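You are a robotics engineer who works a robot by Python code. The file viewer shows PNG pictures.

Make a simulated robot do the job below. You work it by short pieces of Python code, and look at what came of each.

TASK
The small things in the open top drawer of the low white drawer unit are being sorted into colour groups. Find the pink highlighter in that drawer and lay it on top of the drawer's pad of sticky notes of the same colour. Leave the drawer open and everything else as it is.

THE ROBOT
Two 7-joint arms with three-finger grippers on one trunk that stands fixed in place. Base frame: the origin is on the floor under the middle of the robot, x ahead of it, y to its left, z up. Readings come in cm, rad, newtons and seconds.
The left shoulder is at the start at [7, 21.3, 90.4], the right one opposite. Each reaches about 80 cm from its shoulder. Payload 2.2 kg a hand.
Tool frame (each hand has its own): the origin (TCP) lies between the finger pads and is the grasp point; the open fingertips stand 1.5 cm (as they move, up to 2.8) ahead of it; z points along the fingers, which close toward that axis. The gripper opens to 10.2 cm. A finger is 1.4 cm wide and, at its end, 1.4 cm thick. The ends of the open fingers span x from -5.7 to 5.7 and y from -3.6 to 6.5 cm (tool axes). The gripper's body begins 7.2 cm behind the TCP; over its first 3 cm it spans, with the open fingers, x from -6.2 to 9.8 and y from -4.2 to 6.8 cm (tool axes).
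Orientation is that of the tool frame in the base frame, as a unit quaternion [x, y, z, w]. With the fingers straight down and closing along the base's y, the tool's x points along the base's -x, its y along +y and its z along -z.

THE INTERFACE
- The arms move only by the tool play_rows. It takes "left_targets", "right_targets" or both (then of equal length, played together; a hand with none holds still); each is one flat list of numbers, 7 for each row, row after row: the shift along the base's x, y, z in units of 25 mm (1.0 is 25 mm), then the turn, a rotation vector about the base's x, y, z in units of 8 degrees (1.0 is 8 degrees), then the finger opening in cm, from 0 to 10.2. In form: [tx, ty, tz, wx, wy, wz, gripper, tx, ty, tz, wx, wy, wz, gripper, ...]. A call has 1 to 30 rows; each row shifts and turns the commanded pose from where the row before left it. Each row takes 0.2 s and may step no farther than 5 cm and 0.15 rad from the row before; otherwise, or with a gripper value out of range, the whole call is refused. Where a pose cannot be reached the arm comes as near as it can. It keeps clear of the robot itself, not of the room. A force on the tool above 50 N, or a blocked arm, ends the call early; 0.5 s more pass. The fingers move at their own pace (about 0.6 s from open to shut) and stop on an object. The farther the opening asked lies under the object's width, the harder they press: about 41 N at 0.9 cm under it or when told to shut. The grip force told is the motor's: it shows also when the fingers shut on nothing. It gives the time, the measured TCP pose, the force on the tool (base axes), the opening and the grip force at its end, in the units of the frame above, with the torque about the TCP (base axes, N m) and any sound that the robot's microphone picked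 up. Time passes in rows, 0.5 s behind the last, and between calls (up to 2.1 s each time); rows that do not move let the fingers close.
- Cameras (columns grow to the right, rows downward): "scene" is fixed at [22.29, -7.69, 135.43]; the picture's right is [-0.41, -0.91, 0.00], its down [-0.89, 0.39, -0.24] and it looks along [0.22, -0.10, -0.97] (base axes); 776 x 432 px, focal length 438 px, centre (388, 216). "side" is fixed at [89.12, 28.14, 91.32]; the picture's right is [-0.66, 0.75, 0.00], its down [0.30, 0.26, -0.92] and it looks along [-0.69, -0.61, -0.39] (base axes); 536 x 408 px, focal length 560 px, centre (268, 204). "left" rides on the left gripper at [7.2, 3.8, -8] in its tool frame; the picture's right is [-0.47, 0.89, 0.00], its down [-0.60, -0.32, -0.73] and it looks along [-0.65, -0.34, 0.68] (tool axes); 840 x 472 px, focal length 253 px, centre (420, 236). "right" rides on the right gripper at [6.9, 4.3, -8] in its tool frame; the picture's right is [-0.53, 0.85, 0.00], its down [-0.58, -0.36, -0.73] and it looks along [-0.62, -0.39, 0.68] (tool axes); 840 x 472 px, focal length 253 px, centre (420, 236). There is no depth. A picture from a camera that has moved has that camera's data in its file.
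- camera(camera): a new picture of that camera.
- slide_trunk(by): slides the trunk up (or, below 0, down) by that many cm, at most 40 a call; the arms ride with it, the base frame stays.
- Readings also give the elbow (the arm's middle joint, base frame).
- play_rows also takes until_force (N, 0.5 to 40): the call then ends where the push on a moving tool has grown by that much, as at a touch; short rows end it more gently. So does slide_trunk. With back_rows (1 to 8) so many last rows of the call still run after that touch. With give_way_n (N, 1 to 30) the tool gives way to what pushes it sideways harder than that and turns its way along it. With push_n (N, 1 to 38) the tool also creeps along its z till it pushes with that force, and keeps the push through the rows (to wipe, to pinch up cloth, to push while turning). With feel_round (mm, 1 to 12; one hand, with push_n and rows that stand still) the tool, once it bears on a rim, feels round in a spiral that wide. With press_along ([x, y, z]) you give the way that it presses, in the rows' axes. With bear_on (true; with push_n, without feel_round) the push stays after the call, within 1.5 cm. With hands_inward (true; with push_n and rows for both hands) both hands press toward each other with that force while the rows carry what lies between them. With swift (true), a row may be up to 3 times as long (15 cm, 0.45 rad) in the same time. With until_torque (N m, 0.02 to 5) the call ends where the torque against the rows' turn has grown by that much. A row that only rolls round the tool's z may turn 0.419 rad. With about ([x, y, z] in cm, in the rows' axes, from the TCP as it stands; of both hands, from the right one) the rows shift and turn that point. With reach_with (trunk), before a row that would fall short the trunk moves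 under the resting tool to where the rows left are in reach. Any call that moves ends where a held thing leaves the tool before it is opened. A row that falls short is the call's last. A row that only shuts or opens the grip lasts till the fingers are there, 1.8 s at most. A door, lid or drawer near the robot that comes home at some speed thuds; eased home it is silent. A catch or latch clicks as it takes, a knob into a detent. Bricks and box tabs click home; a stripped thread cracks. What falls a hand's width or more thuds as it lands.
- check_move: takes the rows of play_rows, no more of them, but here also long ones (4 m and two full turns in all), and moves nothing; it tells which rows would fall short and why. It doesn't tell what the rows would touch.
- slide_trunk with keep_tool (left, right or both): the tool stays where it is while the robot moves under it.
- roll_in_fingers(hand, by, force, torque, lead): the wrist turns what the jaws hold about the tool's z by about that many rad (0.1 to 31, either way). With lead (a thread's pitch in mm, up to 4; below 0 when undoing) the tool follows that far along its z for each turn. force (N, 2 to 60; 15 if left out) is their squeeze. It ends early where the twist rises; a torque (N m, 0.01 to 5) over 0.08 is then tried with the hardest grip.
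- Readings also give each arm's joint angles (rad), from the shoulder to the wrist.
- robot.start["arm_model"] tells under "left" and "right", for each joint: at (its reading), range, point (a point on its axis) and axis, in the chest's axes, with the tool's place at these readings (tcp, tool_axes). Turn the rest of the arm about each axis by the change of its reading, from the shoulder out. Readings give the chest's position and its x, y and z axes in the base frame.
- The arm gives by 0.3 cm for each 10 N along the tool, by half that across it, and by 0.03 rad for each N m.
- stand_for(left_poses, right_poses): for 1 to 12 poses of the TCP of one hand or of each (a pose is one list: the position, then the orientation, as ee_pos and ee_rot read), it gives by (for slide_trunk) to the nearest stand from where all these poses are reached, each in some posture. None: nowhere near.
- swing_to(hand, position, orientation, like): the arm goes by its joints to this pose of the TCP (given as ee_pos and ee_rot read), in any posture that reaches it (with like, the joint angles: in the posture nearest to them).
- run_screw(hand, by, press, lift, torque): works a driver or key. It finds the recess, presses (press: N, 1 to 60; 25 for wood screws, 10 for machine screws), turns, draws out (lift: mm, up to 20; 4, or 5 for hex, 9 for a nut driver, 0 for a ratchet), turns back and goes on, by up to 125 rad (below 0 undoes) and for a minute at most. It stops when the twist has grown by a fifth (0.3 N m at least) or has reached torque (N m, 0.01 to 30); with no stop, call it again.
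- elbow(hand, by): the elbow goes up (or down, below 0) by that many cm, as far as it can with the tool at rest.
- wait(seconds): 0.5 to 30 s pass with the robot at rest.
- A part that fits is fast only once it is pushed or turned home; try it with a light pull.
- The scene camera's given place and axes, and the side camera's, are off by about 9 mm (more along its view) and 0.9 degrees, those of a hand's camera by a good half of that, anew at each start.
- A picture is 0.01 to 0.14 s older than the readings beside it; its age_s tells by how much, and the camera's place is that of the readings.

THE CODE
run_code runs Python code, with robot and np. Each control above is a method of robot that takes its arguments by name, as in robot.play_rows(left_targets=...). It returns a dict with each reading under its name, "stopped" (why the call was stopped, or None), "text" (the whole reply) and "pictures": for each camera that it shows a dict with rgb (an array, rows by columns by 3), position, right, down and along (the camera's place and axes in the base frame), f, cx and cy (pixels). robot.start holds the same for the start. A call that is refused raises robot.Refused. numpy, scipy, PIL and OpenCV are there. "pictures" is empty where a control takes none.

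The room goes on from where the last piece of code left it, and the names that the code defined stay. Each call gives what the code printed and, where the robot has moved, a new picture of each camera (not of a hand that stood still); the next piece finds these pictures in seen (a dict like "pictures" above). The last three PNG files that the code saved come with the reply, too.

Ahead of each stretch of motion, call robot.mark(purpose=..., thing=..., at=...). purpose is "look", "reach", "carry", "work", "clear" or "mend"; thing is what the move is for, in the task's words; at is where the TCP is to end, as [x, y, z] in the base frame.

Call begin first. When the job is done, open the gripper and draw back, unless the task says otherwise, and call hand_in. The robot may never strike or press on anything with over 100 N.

Request:
begin()

```text
The code runs in /workdir/runs/start0.
time: 0.0
left_ee_pos: [34.86, -2.94, 75.54]
left_ee_rot: [0.0, 1.0, 0.0, 0.0]
left_ft_force: [-0.5, -0.4, 0.3]
left_moment: [0.01, 0.01, -0.03]
left_width: 9.99
left_grip_force: 0.1
left_joint angles: [1.363, 0.124, -1.152, 1.944, 1.511, -2.009, 1.761]
left_elbow: [36.97, 22.48, 85.35]
right_ee_pos: [29.98, -28.36, 71.02]
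right_ee_rot: [0.0, 1.0, 0.0, 0.0]
right_ft_force: [0.5, 0.0, 0.8]
right_moment: [-0.01, -0.02, -0.01]
right_width: 9.95
right_grip_force: 0.2
right_joint angles: [0.52, 1.241, -0.316, 2.487, 1.571, -1.936, 1.052]
right_elbow: [14.56, -49.69, 82.46]
trunk travel left (down, up): [-44.1, 49.9]
chest position: [0.06, 0.04, 90.42]
chest axes: [[1.0, -0.0004, 0.0], [0.0004, 1.0, 0.0], [0.0, 0.0, 1.0]]
at 0 s; pictures: scene, right, left, side
```

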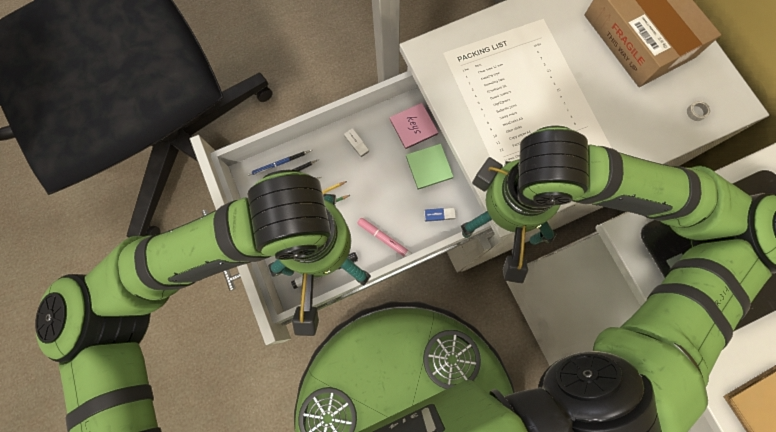

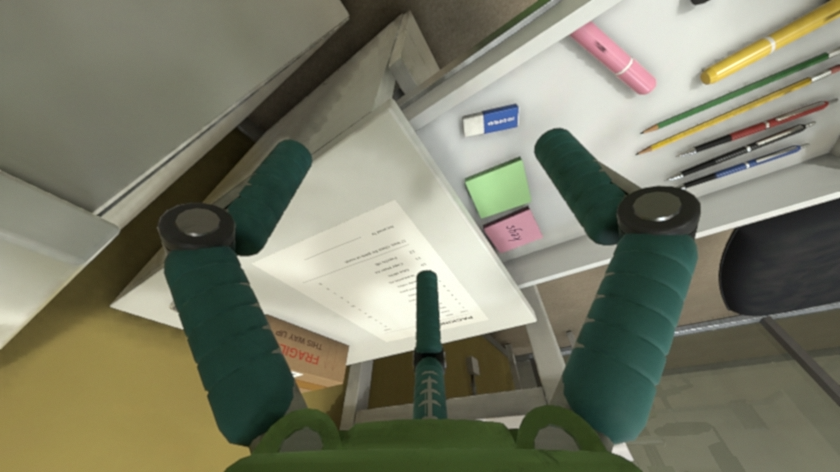

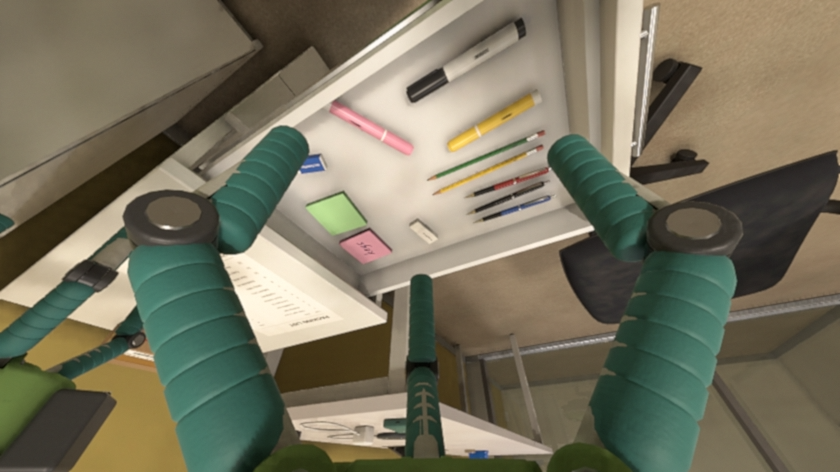

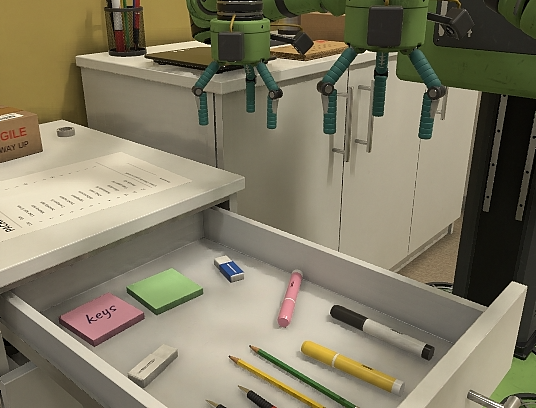

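```python
from PIL import Image
S=robot.start
print(S.keys())
P=S['pictures']
for k,v in P.items():
    print(k,{a:b for a,b in v.items() if a!='rgb'})
def crop(p,box,s,name):
    im=Image.fromarray(np.asarray(p['rgb']).astype(np.uint8)).crop(box)
    im=im.resize((im.width*s,im.height*s),Image.BICUBIC); im.save(name)
crop(P['scene'],(330,80,490,280),5,'a.png')
crop(P['side'],(40,240,340,360),4,'b.png')
crop(P['left'],(290,80,450,280),5,'c.png')
print(S['arm_model'])
```

```text
dict_keys(['stopped', 'text', 'time', 'left_ee_pos', 'left_ee_rot', 'left_ft_force', 'left_moment', 'left_width', 'left_grip_force', 'left_joint angles', 'left_elbow', 'right_ee_pos', 'right_ee_rot', 'right_ft_force', 'right_moment', 'right_width', 'right_grip_force', 'right_joint angles', 'right_elbow', 'trunk travel left (down, up)', 'chest position', 'chest axes', 'pictures', 'arm_model'])
scene {'position': array([ 22.29,  -7.69, 135.43]), 'right': array([-0.4066, -0.9136,  0.    ]), 'down': array([-0.8869,  0.3948, -0.2398]), 'along': array([ 0.219 , -0.0975, -0.9708]), 'f': 437.7, 'cx': 388.0, 'cy': 216.0, 'age_s': 0.074}
right {'position': array([ 23.15, -24.  ,  78.98]), 'right': array([ 0.5348,  0.845 , -0.0009]), 'down': array([ 0.5767, -0.3642,  0.7312]), 'along': array([ 0.6175, -0.3915, -0.6821]), 'f': 253.3, 'cx': 420.0, 'cy': 236.0, 'age_s': 0.042}
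left {'position': array([27.64,  0.99, 83.45]), 'right': array([ 4.641e-01,  8.858e-01, -3.000e-04]), 'down': array([ 0.6059, -0.3172,  0.7296]), 'along': array([ 0.6462, -0.3387, -0.6839]), 'f': 253.3, 'cx': 420.0, 'cy': 236.0, 'age_s': 0.031}
side {'position': array([89.12, 28.14, 91.32]), 'right': array([-0.6623,  0.7492,  0.    ]), 'down': array([ 0.2958,  0.2615, -0.9188]), 'along': array([-0.6884, -0.6085, -0.3948]), 'f': 560.5, 'cx': 268.0, 'cy': 204.0, 'age_s': 0.058}
{'left': {'at': [1.36258, 0.12462, -1.15104, 1.94377, 1.51093, -2.00905, 1.76139], 'range': [[-1.15192, 2.96706], [-0.40143, 2.56563], [-2.56563, 2.56563], [0.03491, 2.51327], [-2.86234, 2.86234], [-2.00713, 2.00713], [-3.00197, 3.00197]], 'point': [[7.0, 14.62, 0.0], [7.0, 21.33, 0.0], [15.78, 22.45, -1.86], [36.84, 22.47, -5.11], [38.11, 13.94, -1.49], [34.86, -2.9, 6.54], [34.86, -2.89, 1.04]], 'axis': [[0.0, -1.0, 0.0], [0.2068, 0.0, 0.9784], [-0.9708, -0.1243, 0.2052], [-0.1393, -0.4043, -0.904], [0.1718, 0.8891, -0.4242], [-0.9818, 0.1898, 0.0001], [0.0001, -0.0003, 1.0]], 'slides': [False, False, False, False, False, False, False], 'tcp': [34.86, -2.89, -14.81], 'tool_axes': [[-1.0, 0.0003, 0.0001], [0.0003, 1.0, 0.0003], [-0.0001, 0.0003, -1.0]]}, 'right': {'at': [0.52011, 1.24041, -0.3159, 2.48779, 1.57167, -1.9347, 1.05243], 'range': [[-1.15192, 2.96706], [-0.40143, 2.56563], [-2.56563, 2.56563], [0.03491, 2.51327], [-2.86234, 2.86234], [-2.00713, 2.00713], [-3.00197, 3.00197]], 'point': [[7.0, -14.62, 0.0], [7.0, -21.33, 0.0], [8.46, -29.89, -2.55], [14.65, -49.57, -7.87], [21.27, -43.76, -4.7], [30.03, -28.38, 2.04], [30.03, -28.38, -3.46]], 'axis': [[0.0, -1.0, 0.0], [-0.8678, 0.0, -0.497], [0.1613, -0.9459, -0.2816], [-0.1772, -0.3084, 0.9346], [0.4625, 0.8121, 0.3557], [0.8689, -0.495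, 0.0005], [0.0003, -0.0005, -1.0]], 'slides': [False, False, False, False, False, False, False], 'tcp': [30.03, -28.39, -19.31], 'tool_axes': [[-1.0, -0.0005, -0.0003], [-0.0005, 1.0, -0.0005], [0.0003, -0.0005, -1.0]]}}
at 0 s; pictures: a.png, b.png, c.png
```

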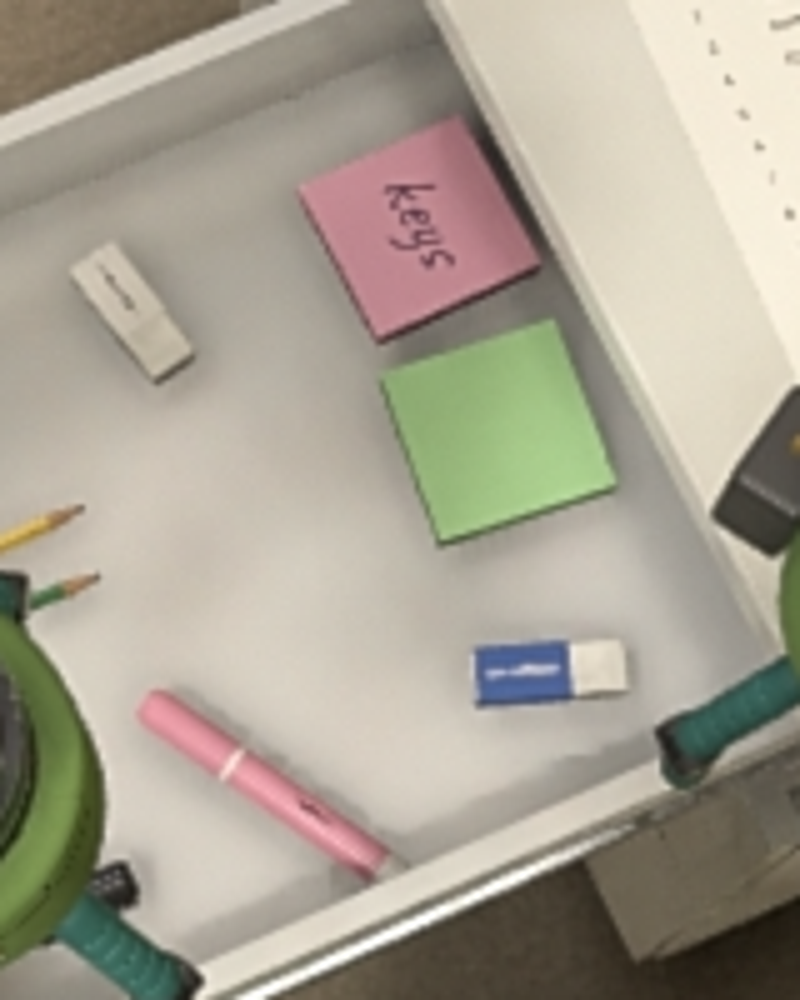

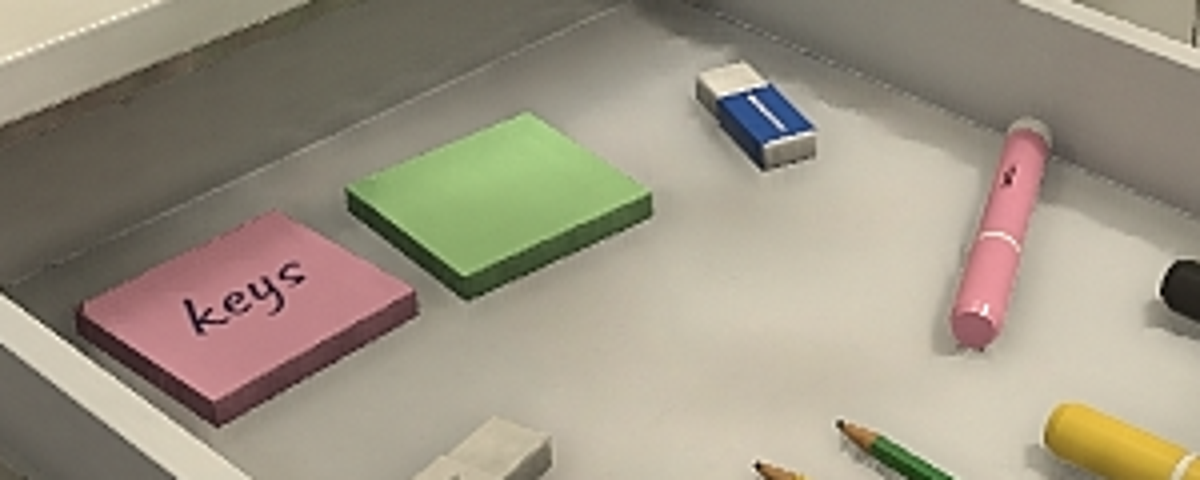

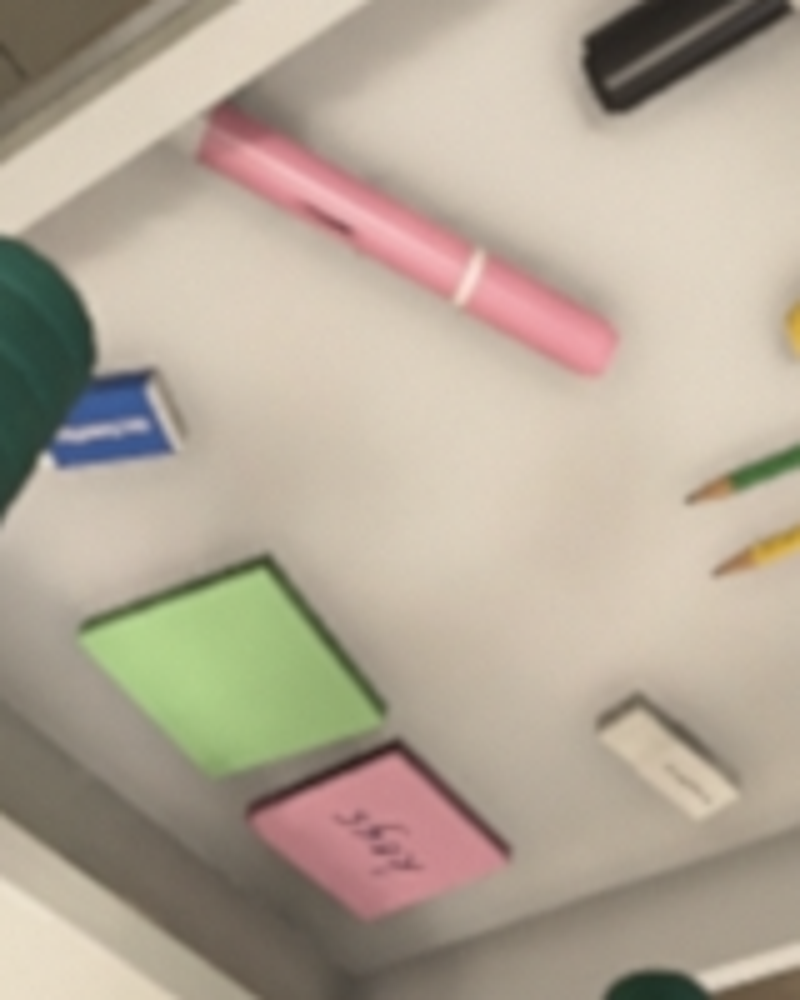

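```python
crop(P['right'],(440,0,680,300),4,'a.png')
crop(P['side'],(0,150,536,408),3,'b.png')
crop(P['scene'],(170,20,520,360),4,'c.png')
```

```text
at 0 s; pictures: a.png, b.png, c.png
```

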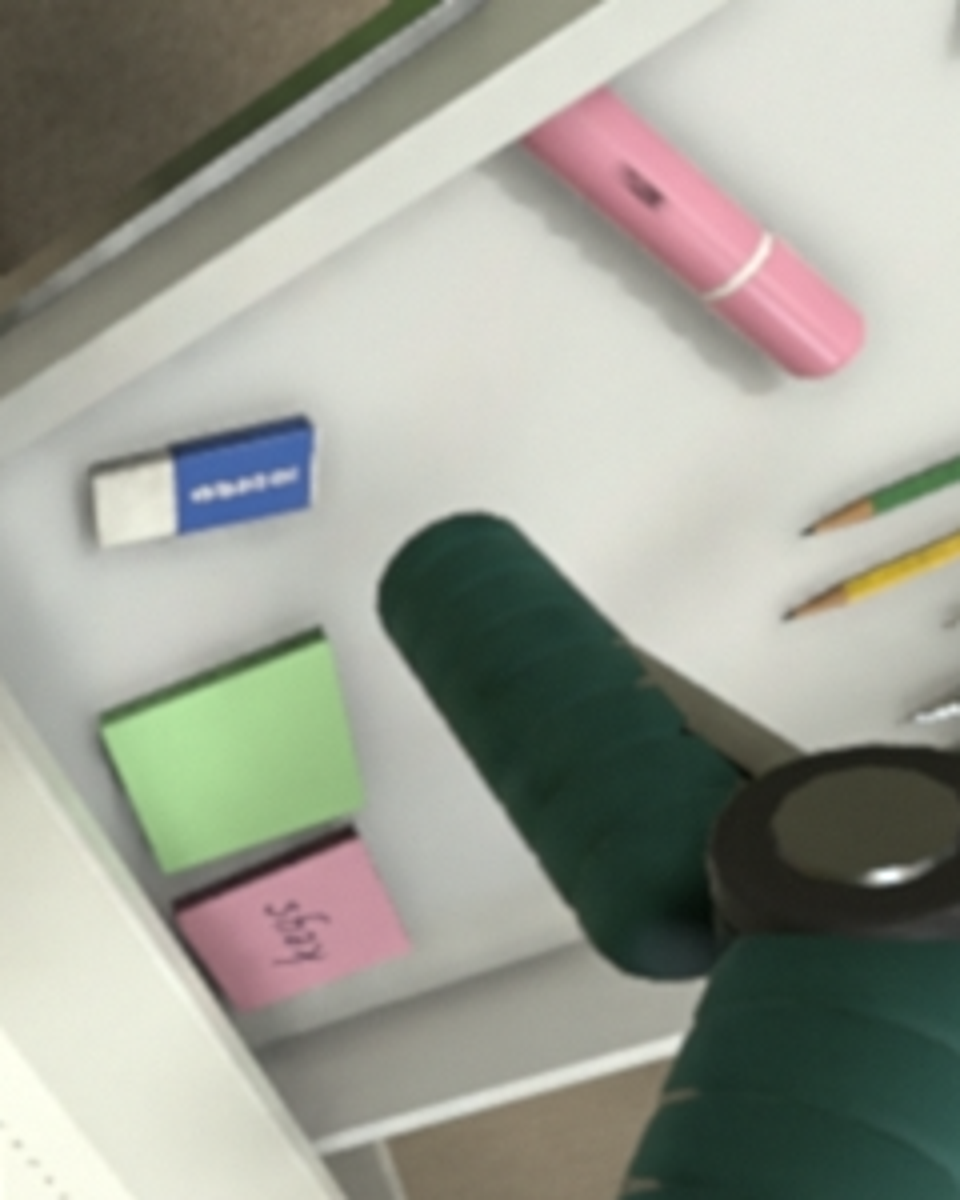

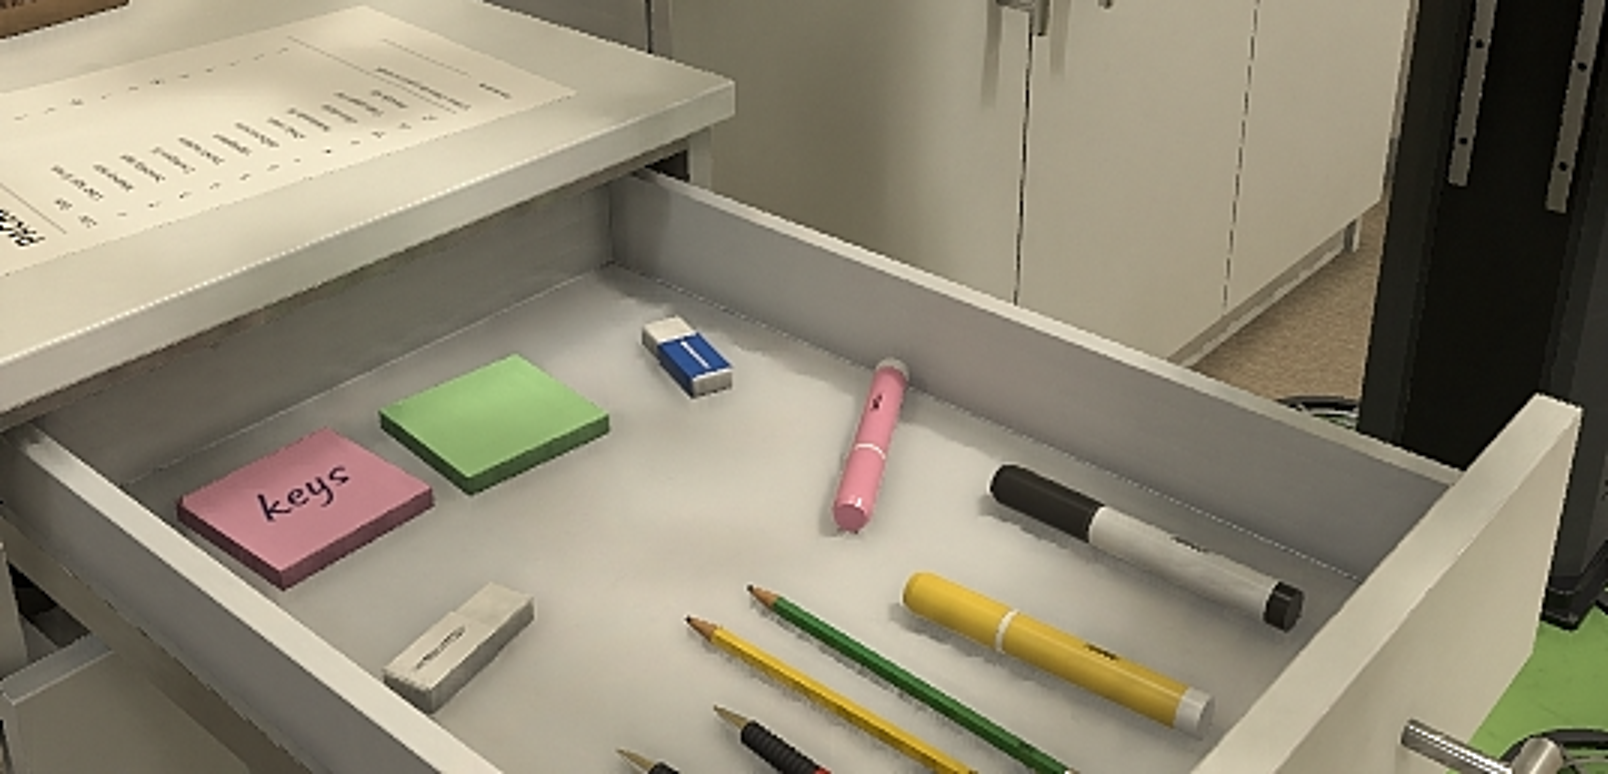

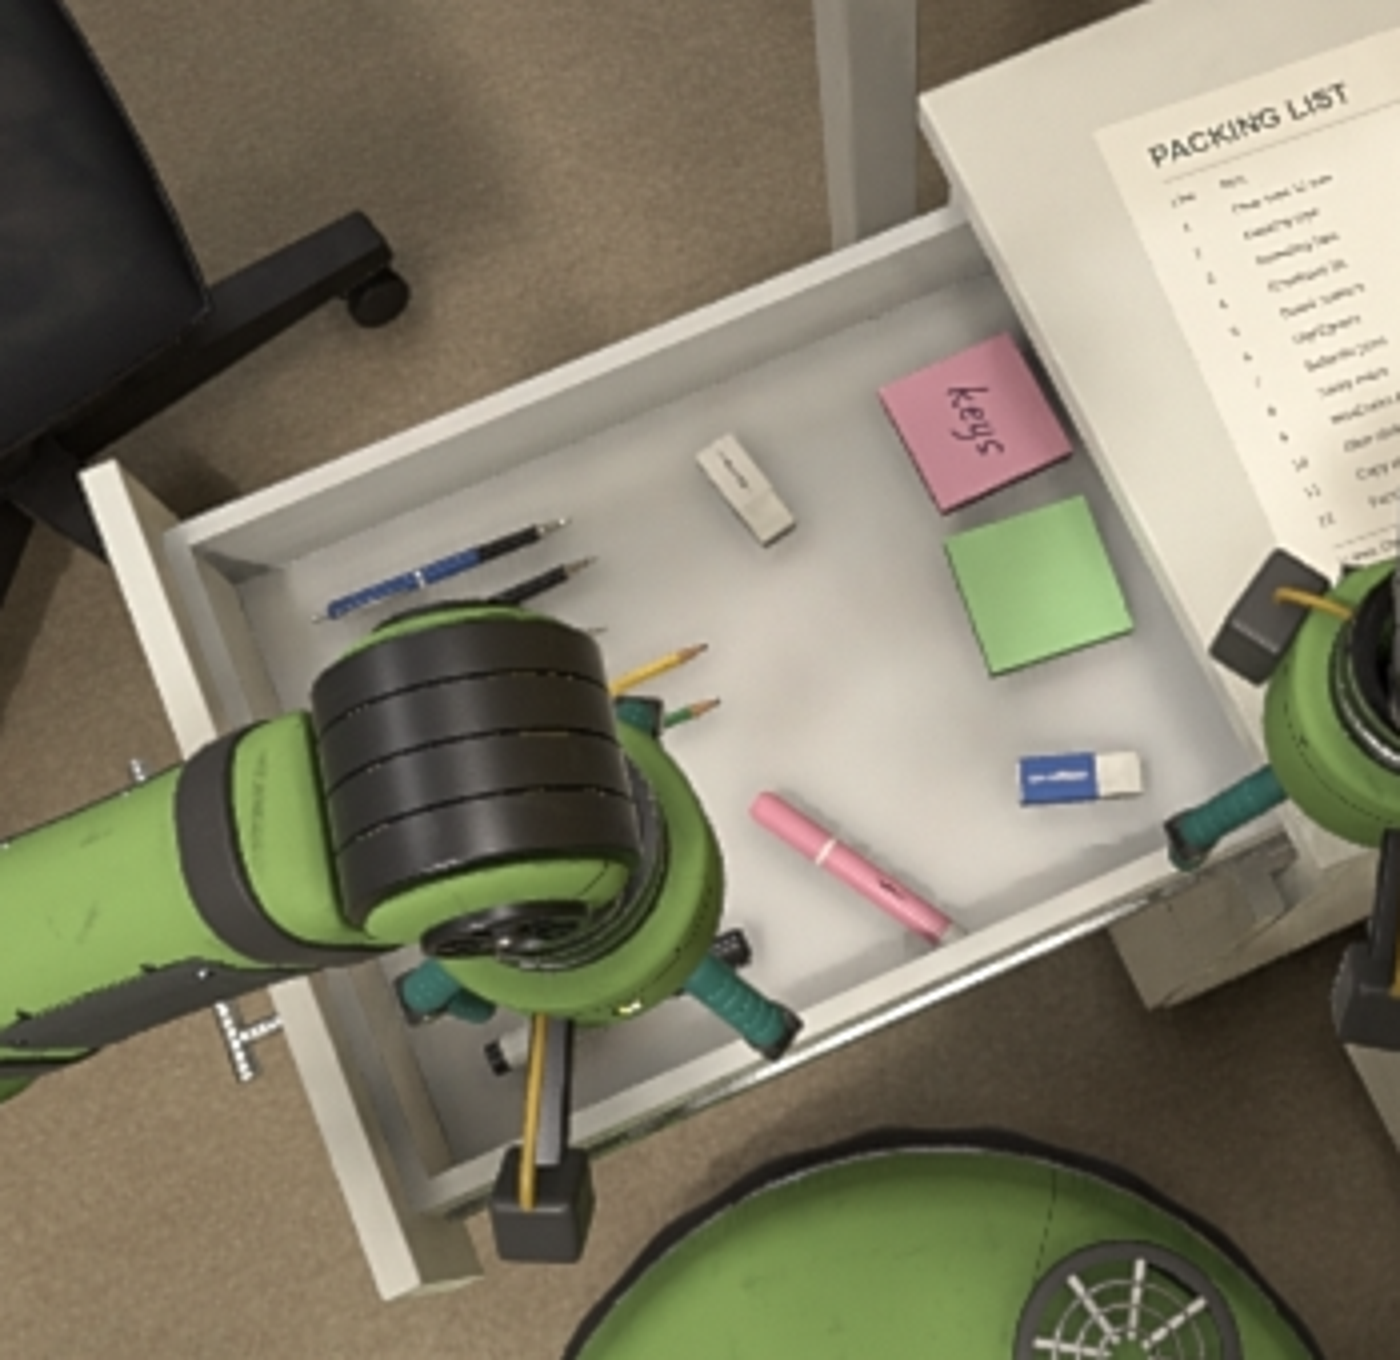

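```python
from scipy.spatial.transform import Rotation as Rot
from scipy.optimize import least_squares
def o(org,s): return lambda x,y:(org[0]+x/s,org[1]+y/s)
sc=o((330,80),5); sd=o((40,240),4); lf=o((290,80),5); rt=o((440,0),4); sd2=o((0,150),3); sc2=o((170,20),4)
obs={
'pA':dict(scene=sc(300,189),side=sd(217,402),left=lf(511,858),right=rt(411,947)),
'pB':dict(scene=sc(460,116),side=sd(78,308),left=lf(368,921),right=rt(241,1013)),
'pC':dict(scene=sc(540,263),side=sd(277,210),left=lf(248,818),right=rt(176,912)),
'pD':dict(scene=sc(379,338),side=sd(417,292),left=lf(395,750),right=rt(358,836)),
'gA':dict(scene=sc(383,375),side=sd(466,277),left=lf(385,718),right=rt(364,803)),
'gB':dict(scene=sc(555,320),side=sd(346,189),left=lf(215,778),right=rt(168,874)),
'gC':dict(scene=sc(616,484),side=sd(527,112),left=lf(80,632),right=rt(103,726)),
'gD':dict(scene=sc(442,541),side=sd(652,193),left=lf(265,563),right=rt(328,640)),
'ytip':dict(scene=sc(85,508),side=sd2(686,620),left=lf(712,575),right=rt(782,618)),
'gtip':dict(scene=sc(101,576),side=sd2(748,588),left=lf(685,501),right=rt(802,534)),
'topNear':dict(side=sd2(733,80),right=(393,99)),
'topFar':dict(scene=sc2(920,97),left=(386,322),right=(536,321)),
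'paperA':dict(scene=sc2(1094,131),right=(487,321)),
'paperD':dict(side=sd2(577,92),right=(396,200)),
'frontNear':dict(scene=sc2(385,1298),side=sd2(1581,408)),
}
def proj(c,X,d=None):
    M=np.array([c['right'],c['down'],c['along']]); p=np.array(c['position'],float)
    if d is not None:
        M=M@Rot.from_rotvec(d[3:]).as_matrix().T; p=p+d[:3]
    v=(np.asarray(X)-p)@M.T
    return np.stack([c['cx']+c['f']*v[...,0]/v[...,2],c['cy']+c['f']*v[...,1]/v[...,2]],-1)
def ray(c,uv,d=None):
    M=np.array([c['right'],c['down'],c['along']]); p=np.array(c['position'],float)
    if d is not None:
        M=M@Rot.from_rotvec(d[3:]).as_matrix().T; p=p+d[:3]
    v=np.array([(uv[0]-c['cx'])/c['f'],(uv[1]-c['cy'])/c['f'],1])@M
    return p,v/np.linalg.norm(v)
def tri(rs):
    A=sum(np.eye(3)-np.outer(v,v) for p,v in rs); b=sum((np.eye(3)-np.outer(v,v))@p for p,v in rs)
    return np.linalg.solve(A,b)
def onz(c,uv,z,d=None):
    p,v=ray(c,uv,d); return p+v*(z-p[2])/v[2]
cams=['scene','side','left','right']; names=list(obs)
X0=np.array([tri([ray(P[c],uv) for c,uv in obs[n].items()]) for n in names])
sig={'scene':(0.6,0.01),'side':(0.6,0.01),'left':(0.33,0.006),'right':(0.33,0.006)}
def res(x):
    D=x[:24].reshape(4,6); X=x[24:].reshape(-1,3); r=[]
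    for i,c in enumerate(cams):
        r+=list(D[i,:3]/sig[c][0])+list(D[i,3:]/sig[c][1])
    for j,n in enumerate(names):
        for c,uv in obs[n].items():
            r+=list((proj(P[c],X[j],D[cams.index(c)])-uv)/(0.5 if j<10 else 1.0))
    return np.array(r)
sol=least_squares(res,np.r_[np.zeros(24),X0.ravel()])
D=dict(zip(cams,sol.x[:24].reshape(4,6))); X=dict(zip(names,sol.x[24:].reshape(-1,3)))
np.set_printoptions(precision=2,suppress=True)
for c in cams: print(c,D[c][:3],np.degrees(D[c][3:]))
for j,n in enumerate(names): print(n,X0[j],X[n])
print(np.abs(sol.fun[24:]).max(), sol.fun[24:].std())
hl={'band':dict(scene=sc(232,764),left=lf(471,277),right=rt(738,268),side=sd(997,252)),
'cap':dict(scene=sc(145,703),left=lf(610,354),side=sd(974,328))}
for n,ob in hl.items(): print(n,tri([ray(P[c],uv,D[c]) for c,uv in ob.items()]))
```

```text
scene [ 0.09  0.47 -0.31] [ 1.06 -0.02 -0.12]
side [-0.26  0.71  0.01] [-0.29 -0.13 -0.47]
left [ 0.17 -0.16 -0.03] [-0.01  0.11 -0.28]
right [-0.12 -0.2   0.12] [-0.04 -0.08  0.26]
pA [ 61.37 -24.1   49.48] [ 60.88 -23.34  49.9 ]
pB [ 61.73 -31.77  49.61] [ 61.12 -30.85  50.08]
pC [ 54.1  -31.98  49.49] [ 53.56 -31.    50.02]
pD [ 53.77 -24.41  49.48] [ 53.35 -23.59  49.89]
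gA [ 52.21 -23.81  49.51] [ 51.81 -22.99  49.92]
gB [ 51.63 -31.43  49.54] [ 51.15 -30.44  50.05]
gC [ 43.94 -30.7   49.45] [ 43.56 -29.7   50.01]
gD [ 44.62 -23.04  49.53] [ 44.33 -22.22  49.94]
ytip [ 52.1  -10.3   49.06] [51.91 -9.62 49.25]
gtip [49.08 -9.8  49.1 ] [48.92 -9.12 49.28]
topNear [ 28.13 -29.8   59.66] [ 27.54 -29.32  59.88]
topFar [ 70.67 -30.47  59.49] [ 69.8  -29.62  59.9 ]
paperA [ 64.89 -37.59  60.04] [ 64.37 -36.49  60.22]
paperD [ 35.35 -34.7   59.79] [ 34.73 -34.22  60.24]
frontNear [27.57 13.25 56.91] [27.81 14.77 57.3 ]
1.8967902119473479 0.5088387719138171
band [ 39.42 -10.79  49.96]
cap [43.12 -8.6  49.88]
at 0 s; pictures: none, as the robot has not moved
```

```python
def avg(cam,n=6):
    ps=[robot.camera(camera=cam)['pictures'][cam] for _ in range(n)]
    p=dict(ps[-1]); p['rgb']=np.mean([q['rgb'] for q in ps],0); return p
side0=avg('side'); scene0=avg('scene'); left0=avg('left')
crop(side0,(255,255,335,345),11,'a.png')
crop(scene0,(345,205,425,270),12,'b.png')
crop(left0,(315,90,425,165),9,'c.png')
print('floor corner back near',onz(P['side'],sd2(610,263),49.0,D['side']))
print('floor back far',onz(P['side'],sd2(125,484),49.0,D['side']))
print('floor near wall',onz(P['side'],sd2(1355,578),49.0,D['side']))
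print('floor far corner (left cam)',onz(P['left'],lf(355,978),49.0,D['left']))
print('floor far wall',onz(P['scene'],sc2(990,272),49.0,D['scene']),onz(P['scene'],sc2(240,585),49.0,D['scene']))
for z in (48.8,49,49.2): print('pad bottom',onz(P['side'],sd(218,427),z,D['side']),onz(P['side'],sd(467,300),z,D['side']))
for z in (55,55.5,56): print('near wall top',onz(P['side'],sd2(1000,312),z,D['side']),onz(P['scene'],sc2(1000,920),z,D['scene']))
```

```text
floor corner back near [ 32.28 -35.09  49.  ]
floor back far [ 61.24 -35.39  49.  ]
floor near wall [32.2   8.82 49.  ]
floor far corner (left cam) [ 65.72 -35.21  49.  ]
floor far wall [ 65.24 -31.83  49.  ] [65.2  11.46 49.  ]
pad bottom [ 60.8  -23.72  48.8 ] [ 51.63 -23.3   48.8 ]
pad bottom [ 60.93 -23.47  49.  ] [ 51.8  -23.05  49.  ]
pad bottom [ 61.06 -23.23  49.2 ] [ 51.98 -22.81  49.2 ]
near wall top [32.21 -8.87 55.  ] [ 32.11 -16.55  55.  ]
near wall top [32.99 -8.35 55.5 ] [ 32.05 -16.5   55.5 ]
near wall top [33.77 -7.83 56.  ] [ 31.99 -16.44  56.  ]
at 0 s; pictures: a.png, b.png, c.png
```

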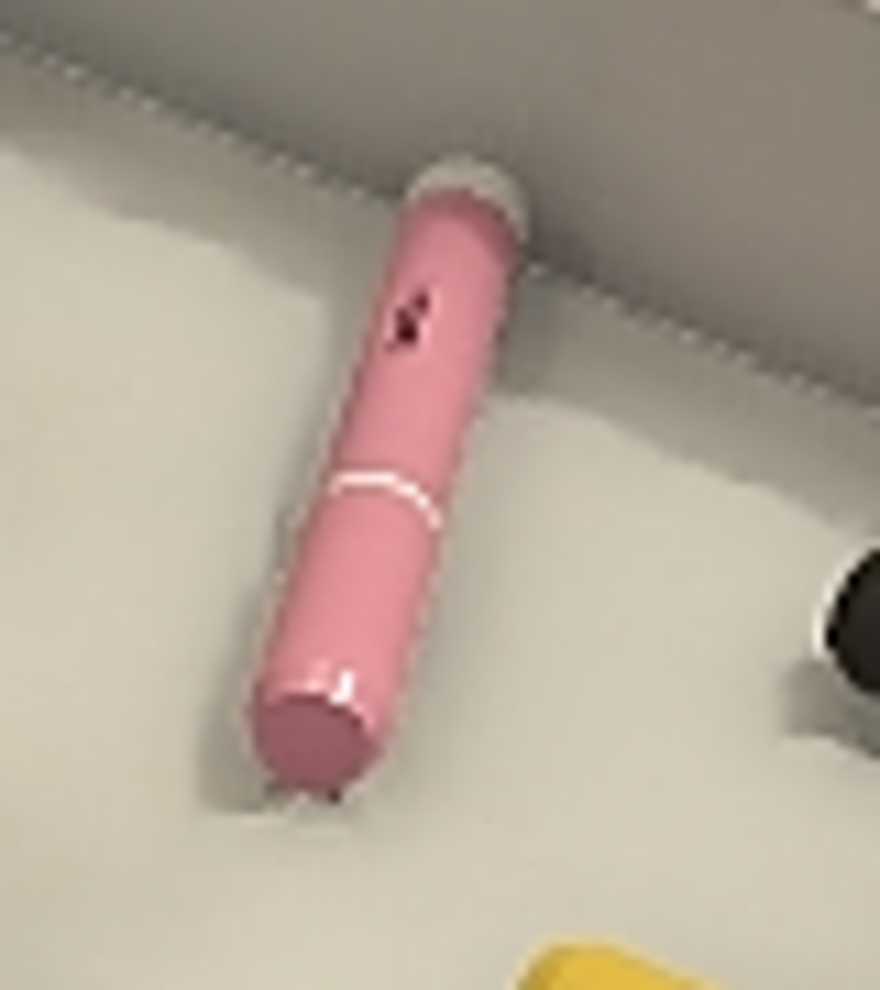

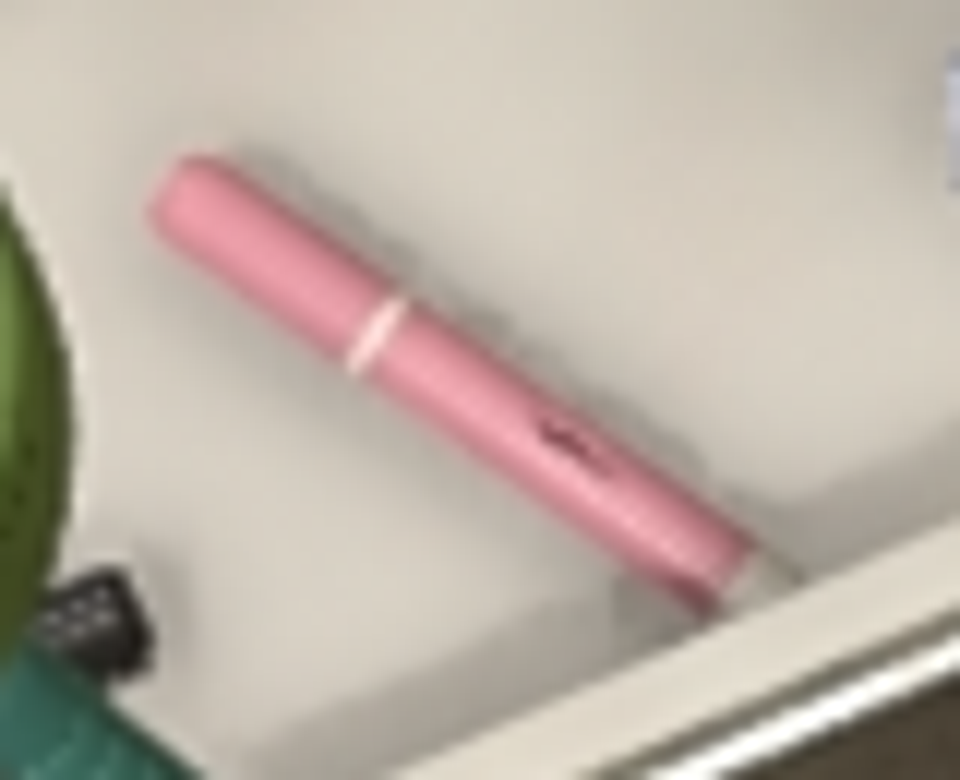

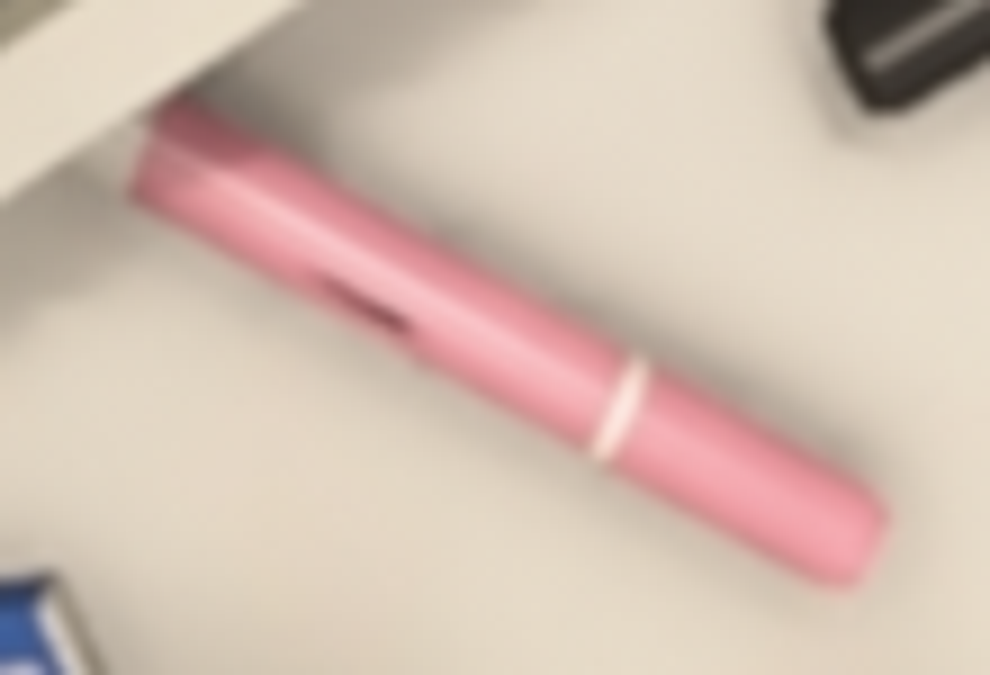

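```python
s3=o((255,255),11); c3=o((345,205),12); l3=o((315,90),9)
cap=tri([ray(P['side'],s3(314,742),D['side']),ray(P['scene'],c3(168,182),D['scene']),ray(P['left'],l3(868,553),D['left'])])
print('cap',cap)
for z in (49.8,50.0):
    print(z,'pink end',onz(P['scene'],c3(735,580),z,D['scene']),onz(P['left'],l3(160,145),z,D['left']),'tail',onz(P['side'],s3(468,215),z,D['side']))
    print('mid',onz(P['scene'],c3(378,335),z,D['scene']),onz(P['left'],l3(618,408),z,D['left']),onz(P['side'],s3(385,510),z,D['side']),onz(P['right'],rt(738,268),z,D['right']))
print('dia', np.linalg.norm(onz(P['side'],s3(250,715),50,D['side'])-onz(P['side'],s3(396,715),50,D['side'])))
print('black marker tip',onz(P['side'],sd2(995,482),49.9,D['side']),'yellow tip',onz(P['side'],sd2(908,590),49.9,D['side']))
print('eraser',onz(P['scene'],sc(475,650),50.1,D['scene']),onz(P['scene'],sc(478,705),50.1,D['scene']))
R0=Rot.from_quat([0,1,0,0])
def Ryaw(a): return Rot.from_euler('z',a,degrees=True)*R0
poses=[[40,-10.3,52]+list(Ryaw(-29.4).as_quat()),[58.5,-24.5,53]+list(Ryaw(10).as_quat()),[58.5,-24.5,53]+list(Ryaw(30).as_quat())]
print(robot.stand_for(right_poses=poses)['text'])
print(robot.check_move(left_targets=[0,20/2.5,0,0,0,0,10])['text'])
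print(robot.check_move(right_targets=[10/2.5,14/2.5,-8/2.5,0,0,-29.4/8,6])['text'])
crop(side0,(170,0,490,150),4,'a.png')
```

```text
cap [43.18 -8.64 49.86]
49.8 pink end [ 33.25 -14.42  49.8 ] [ 33.25 -14.48  49.8 ] tail [ 32.65 -14.61  49.8 ]
mid [ 39.39 -10.74  49.8 ] [ 39.38 -10.95  49.8 ] [ 38.86 -11.01  49.8 ] [ 39.65 -10.78  49.8 ]
50.0 pink end [ 33.22 -14.41  50.  ] [ 33.22 -14.39  50.  ] tail [ 32.92 -14.4   50.  ]
mid [ 39.35 -10.73  50.  ] [ 39.31 -10.88  50.  ] [ 39.1  -10.82  50.  ] [ 39.54 -10.87  50.  ]
dia 1.6761472134409257
black marker tip [37.16 -5.43 49.9 ] yellow tip [45.51 -3.72 49.9 ]
eraser [ 39.61 -21.46  50.1 ] [ 37.52 -20.61  50.1 ]
by: -20.0
every row is in reach
every row is in reach
at 0 s; pictures: scene, side, a.png
```

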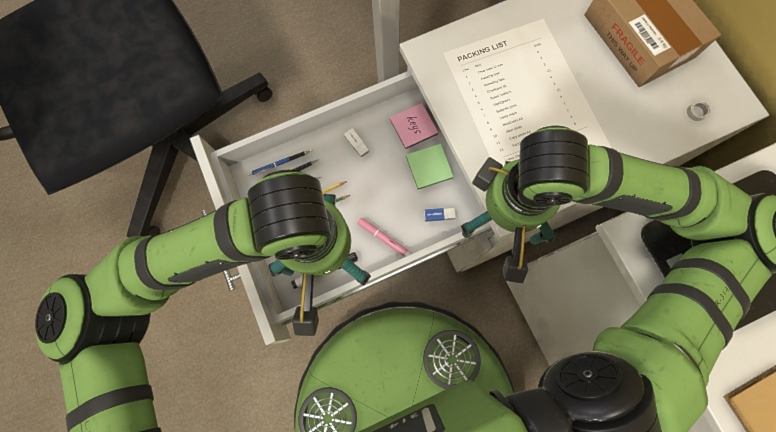

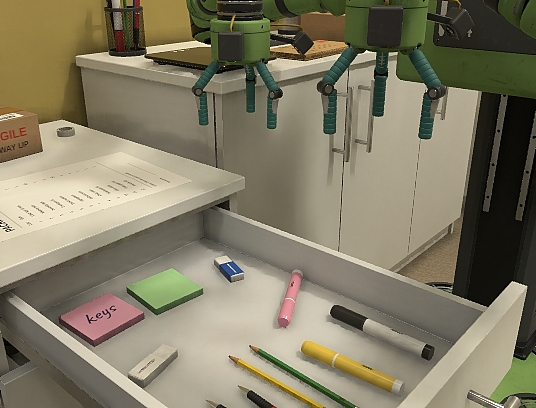

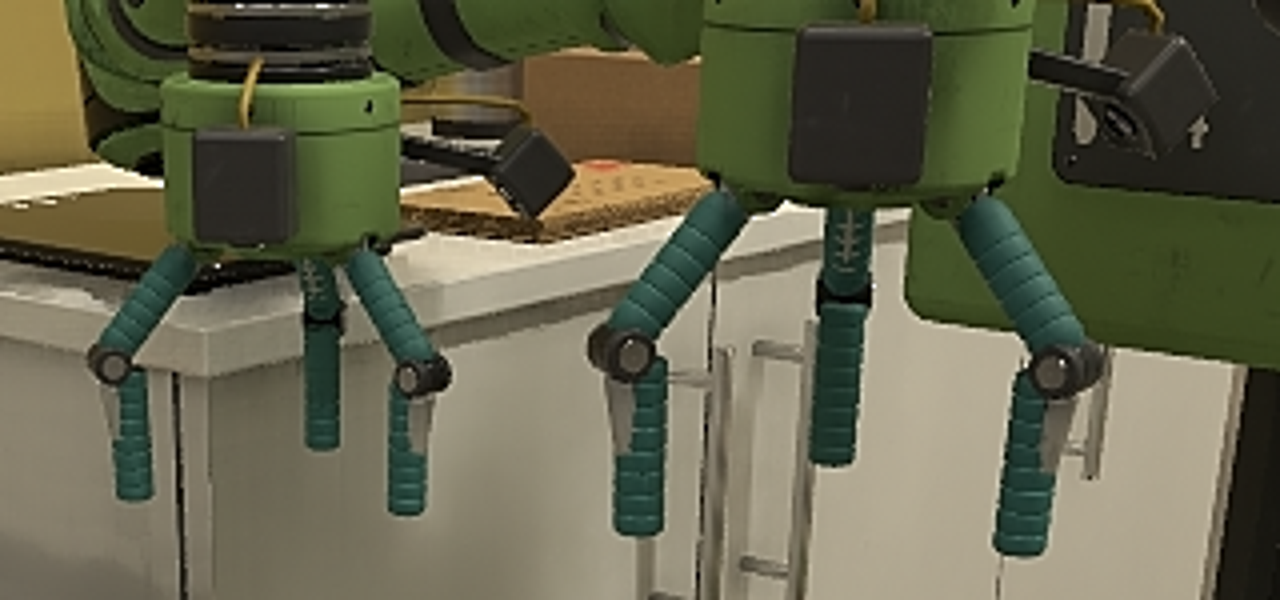

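```python
for p in poses: print(p[:3],robot.stand_for(right_poses=[p])['text'])
def longrows(p0,y0,wps):
    rows=[]; p=np.array(p0,float); y=y0
    for q,a,g in wps:
        q=np.array(q,float); rows+=list((q-p)/2.5)+[0,0,(a-y)/8,g]; p=q;y=a
    return [float(v) for v in rows]
wps=[([40,-10.5,62],-29.4,5.5),([40,-10.5,52],-29.4,5.5),([41,-10.5,59],-29.4,2),([58,-20,58],20,2),([58.3,-24.5,53],20,2)]
r=robot.check_move(right_targets=longrows(S['right_ee_pos'],0,wps),left_targets=[0,8,0,0,0,0,10]+[0,0,0,0,0,0,10]*4)
print(r['text'])
```

```text
[40, -10.3, 52] by: 10.0
[58.5, -24.5, 53] by: -10.0
[58.5, -24.5, 53] by: -10.0
every row is in reach
at 0 s; pictures: scene, side
```

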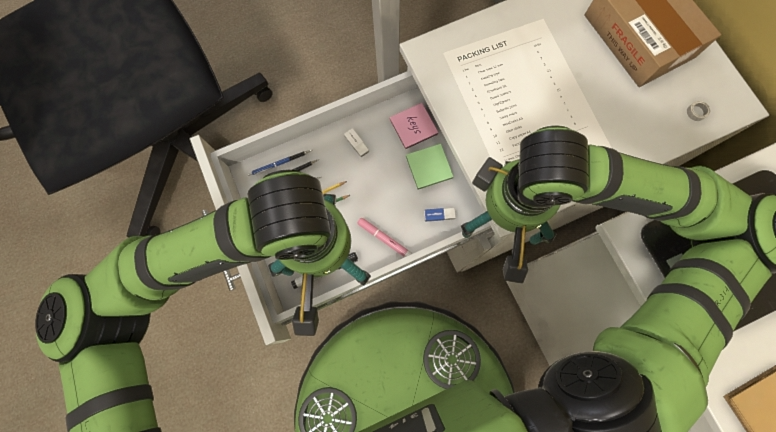

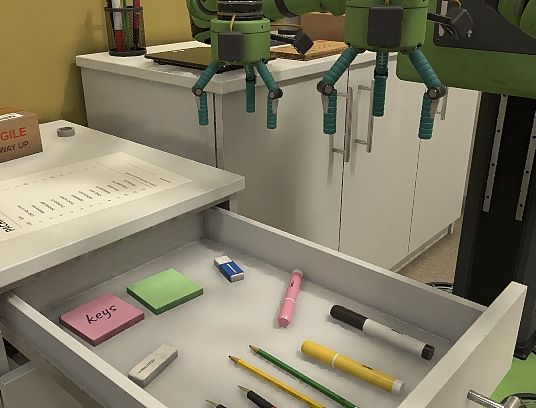

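```python
from math import comb
def bez(C,t):
    C=np.array(C,float); n=len(C)-1
    return sum(comb(n,i)*(1-t)**(n-i)*t**i*C[i] for i in range(n+1))
def ease(t):
    t=min(max(t,0),1); return t*t*(3-2*t)
def path(C,dyaw,g0,g1,n):
    rows=[]; p=np.array(C[0],float); s0=0
    for i in range(1,n+1):
        s=ease(i/n); q=bez(C,s)
        rows+=list((q-p)/2.5)+[0,0,dyaw*(s-s0)/8,g0+(g1-g0)*min(1,1.4*i/n)]; p=q; s0=s
    return [float(v) for v in rows]
u=np.array([np.cos(np.radians(30.2)),np.sin(np.radians(30.2)),0]); nrm=np.array([-u[1],u[0],0])
G=cap-3.7*u+0.52*nrm; print(G)
p0=np.array(S['right_ee_pos']); pre=np.array([G[0],G[1],56.5])
N=14
Rr=path([p0,[G[0]-1,G[1]-3,69],[G[0],G[1],64],pre],-29.8,10,6,N)
Lr=path([[0,0,0],[0,18,0]],0,10,10,8)+[0,0,0,0,0,0,10]*(N-8)
print(np.linalg.norm(np.reshape(Rr,(-1,7))[:,:3],axis=1).max()*2.5)
c=robot.check_move(right_targets=Rr,left_targets=Lr); print(c['text'])
if 'every row' in c['text']:
    robot.mark(purpose='reach',thing='pink highlighter',at=[float(G[0]),float(G[1]),52.0])
    r=robot.play_rows(right_targets=Rr,left_targets=Lr); print(r['text'])
```

```text
[ 39.72 -10.05  49.86]
3.2825280858190435
every row is in reach
time: 3.4
left_ee_pos: [34.72, 15.16, 75.62]
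left_ee_rot: [0.0, 1.0, 0.0, 0.0]
left_ft_force: [-0.1, -0.5, -0.3]
left_moment: [0.03, 0.03, -0.01]
left_width: 9.99
left_grip_force: 0.1
left_joint angles: [1.59, 0.843, -1.325, 2.29, 1.754, -1.758, 1.466]
left_elbow: [29.04, 41.98, 91.35]
right_ee_pos: [39.78, -10.15, 56.55]
right_ee_rot: [0.254, 0.967, -0.001, -0.002]
right_ft_force: [0.3, 0.8, 0.0]
right_moment: [-0.02, 0.02, 0.01]
right_width: 5.81
right_grip_force: 0.0
right_joint angles: [1.012, 0.604, -1.337, 1.969, 1.119, -1.653, 1.806]
right_elbow: [29.98, -36.32, 76.9]
left joints allow a turn about the tool's z of: [4.363, -1.571]
right joints allow a turn about the tool's z of: [1.396, -4.887]
trunk travel left (down, up): [-44.1, 49.9]
chest position: [0.04, -0.1, 90.23]
chest axes: [[1.0, 0.0, 0.0], [0.0, 1.0, 0.0], [0.0, 0.0, 1.0]]
at 3 s; pictures: scene, right, left, side
```

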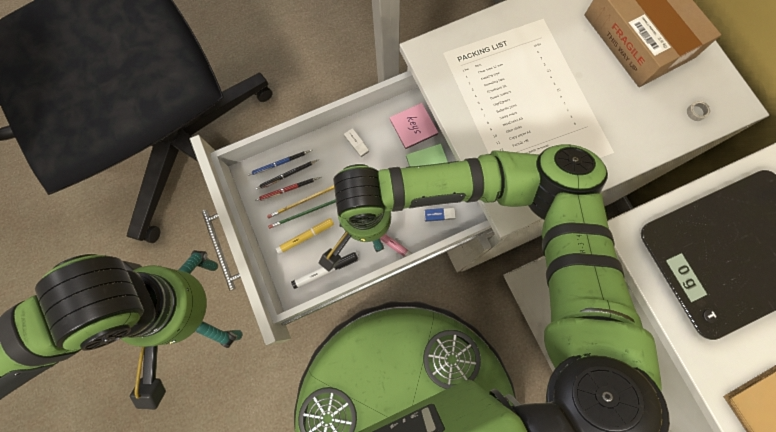

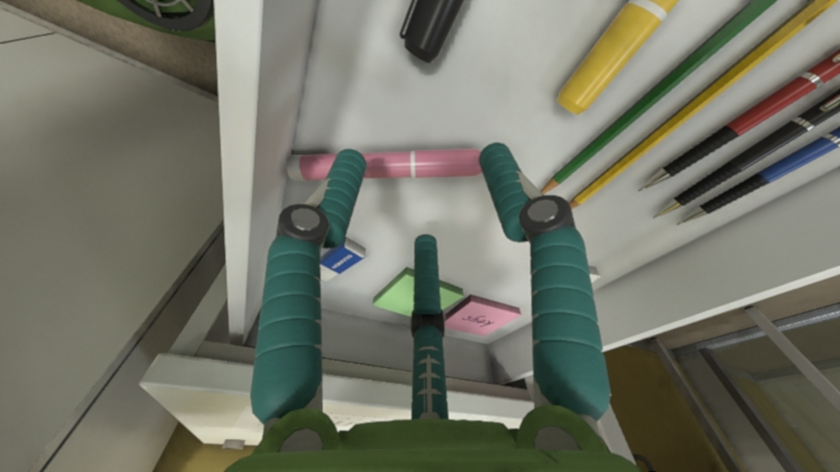

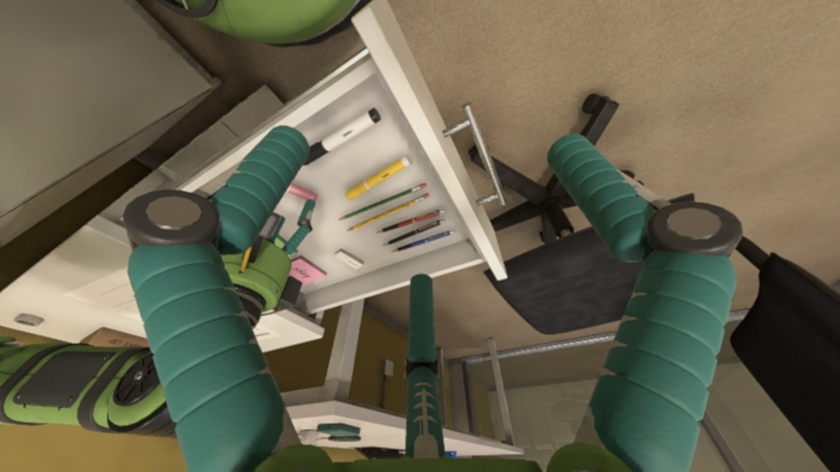

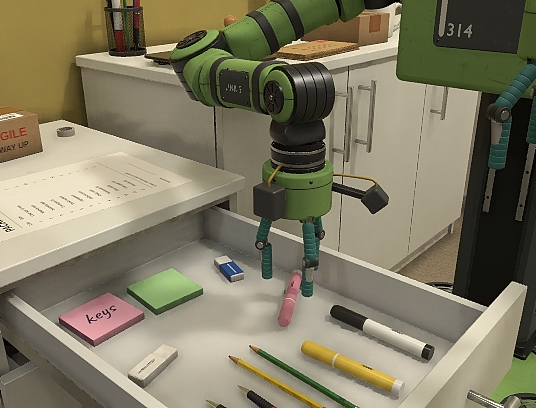

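```python
from PIL import ImageDraw
def overlay(p,d,box,s,pts,name,lines=()):
    im=Image.fromarray(np.asarray(p['rgb']).astype(np.uint8)).crop(box); im=im.resize((im.width*s,im.height*s),Image.BICUBIC)
    dr=ImageDraw.Draw(im)
    f=lambda q:tuple((proj(p,np.array(q,float),d)-box[:2])*s)
    for q in pts:
        x,y=f(q); dr.ellipse((x-3,y-3,x+3,y+3),fill='red')
    for L in lines: dr.line([f(q) for q in L],fill='yellow')
    im.save(name)
def tips(r,ahead,w=None):
    R=Rot.from_quat(r['right_ee_rot']); p=np.array(r['right_ee_pos']); rr=(w or r['right_width'])/2+0.7
    out=[]
    for a in (90,-30,210):
        c=np.array([rr*np.cos(np.radians(a)),rr*np.sin(np.radians(a)),ahead])
        out.append([p+R.apply(c+0.7*np.array([np.cos(t),np.sin(t),0])) for t in np.linspace(0,2*np.pi,17)])
    return out
side1=avg('side'); right1=avg('right'); left1=avg('left')
Rz=Rot.from_euler('z',-29.8,degrees=True); Dr1=np.r_[Rz.apply(D['right'][:3]),Rz.apply(D['right'][3:])]
overlay(side1,D['side'],(240,210,340,335),8,[cap],'a.png',tips(r,2.65))
overlay(right1,Dr1,(270,120,600,345),4,[cap,cap-4.35*u,cap-11.5*u,X['pA'],X['pB'],X['pD'],X['gA'],X['gC'],X['gD']],'b.png',tips(r,2.65)+[[cap,cap-12.5*u]])
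overlay(left1,D['left'],(270,170,350,290),8,[cap,X['pA'],X['pD']],'c.png',tips(r,2.65))
```

```text
at 3 s; pictures: a.png, b.png, c.png
```

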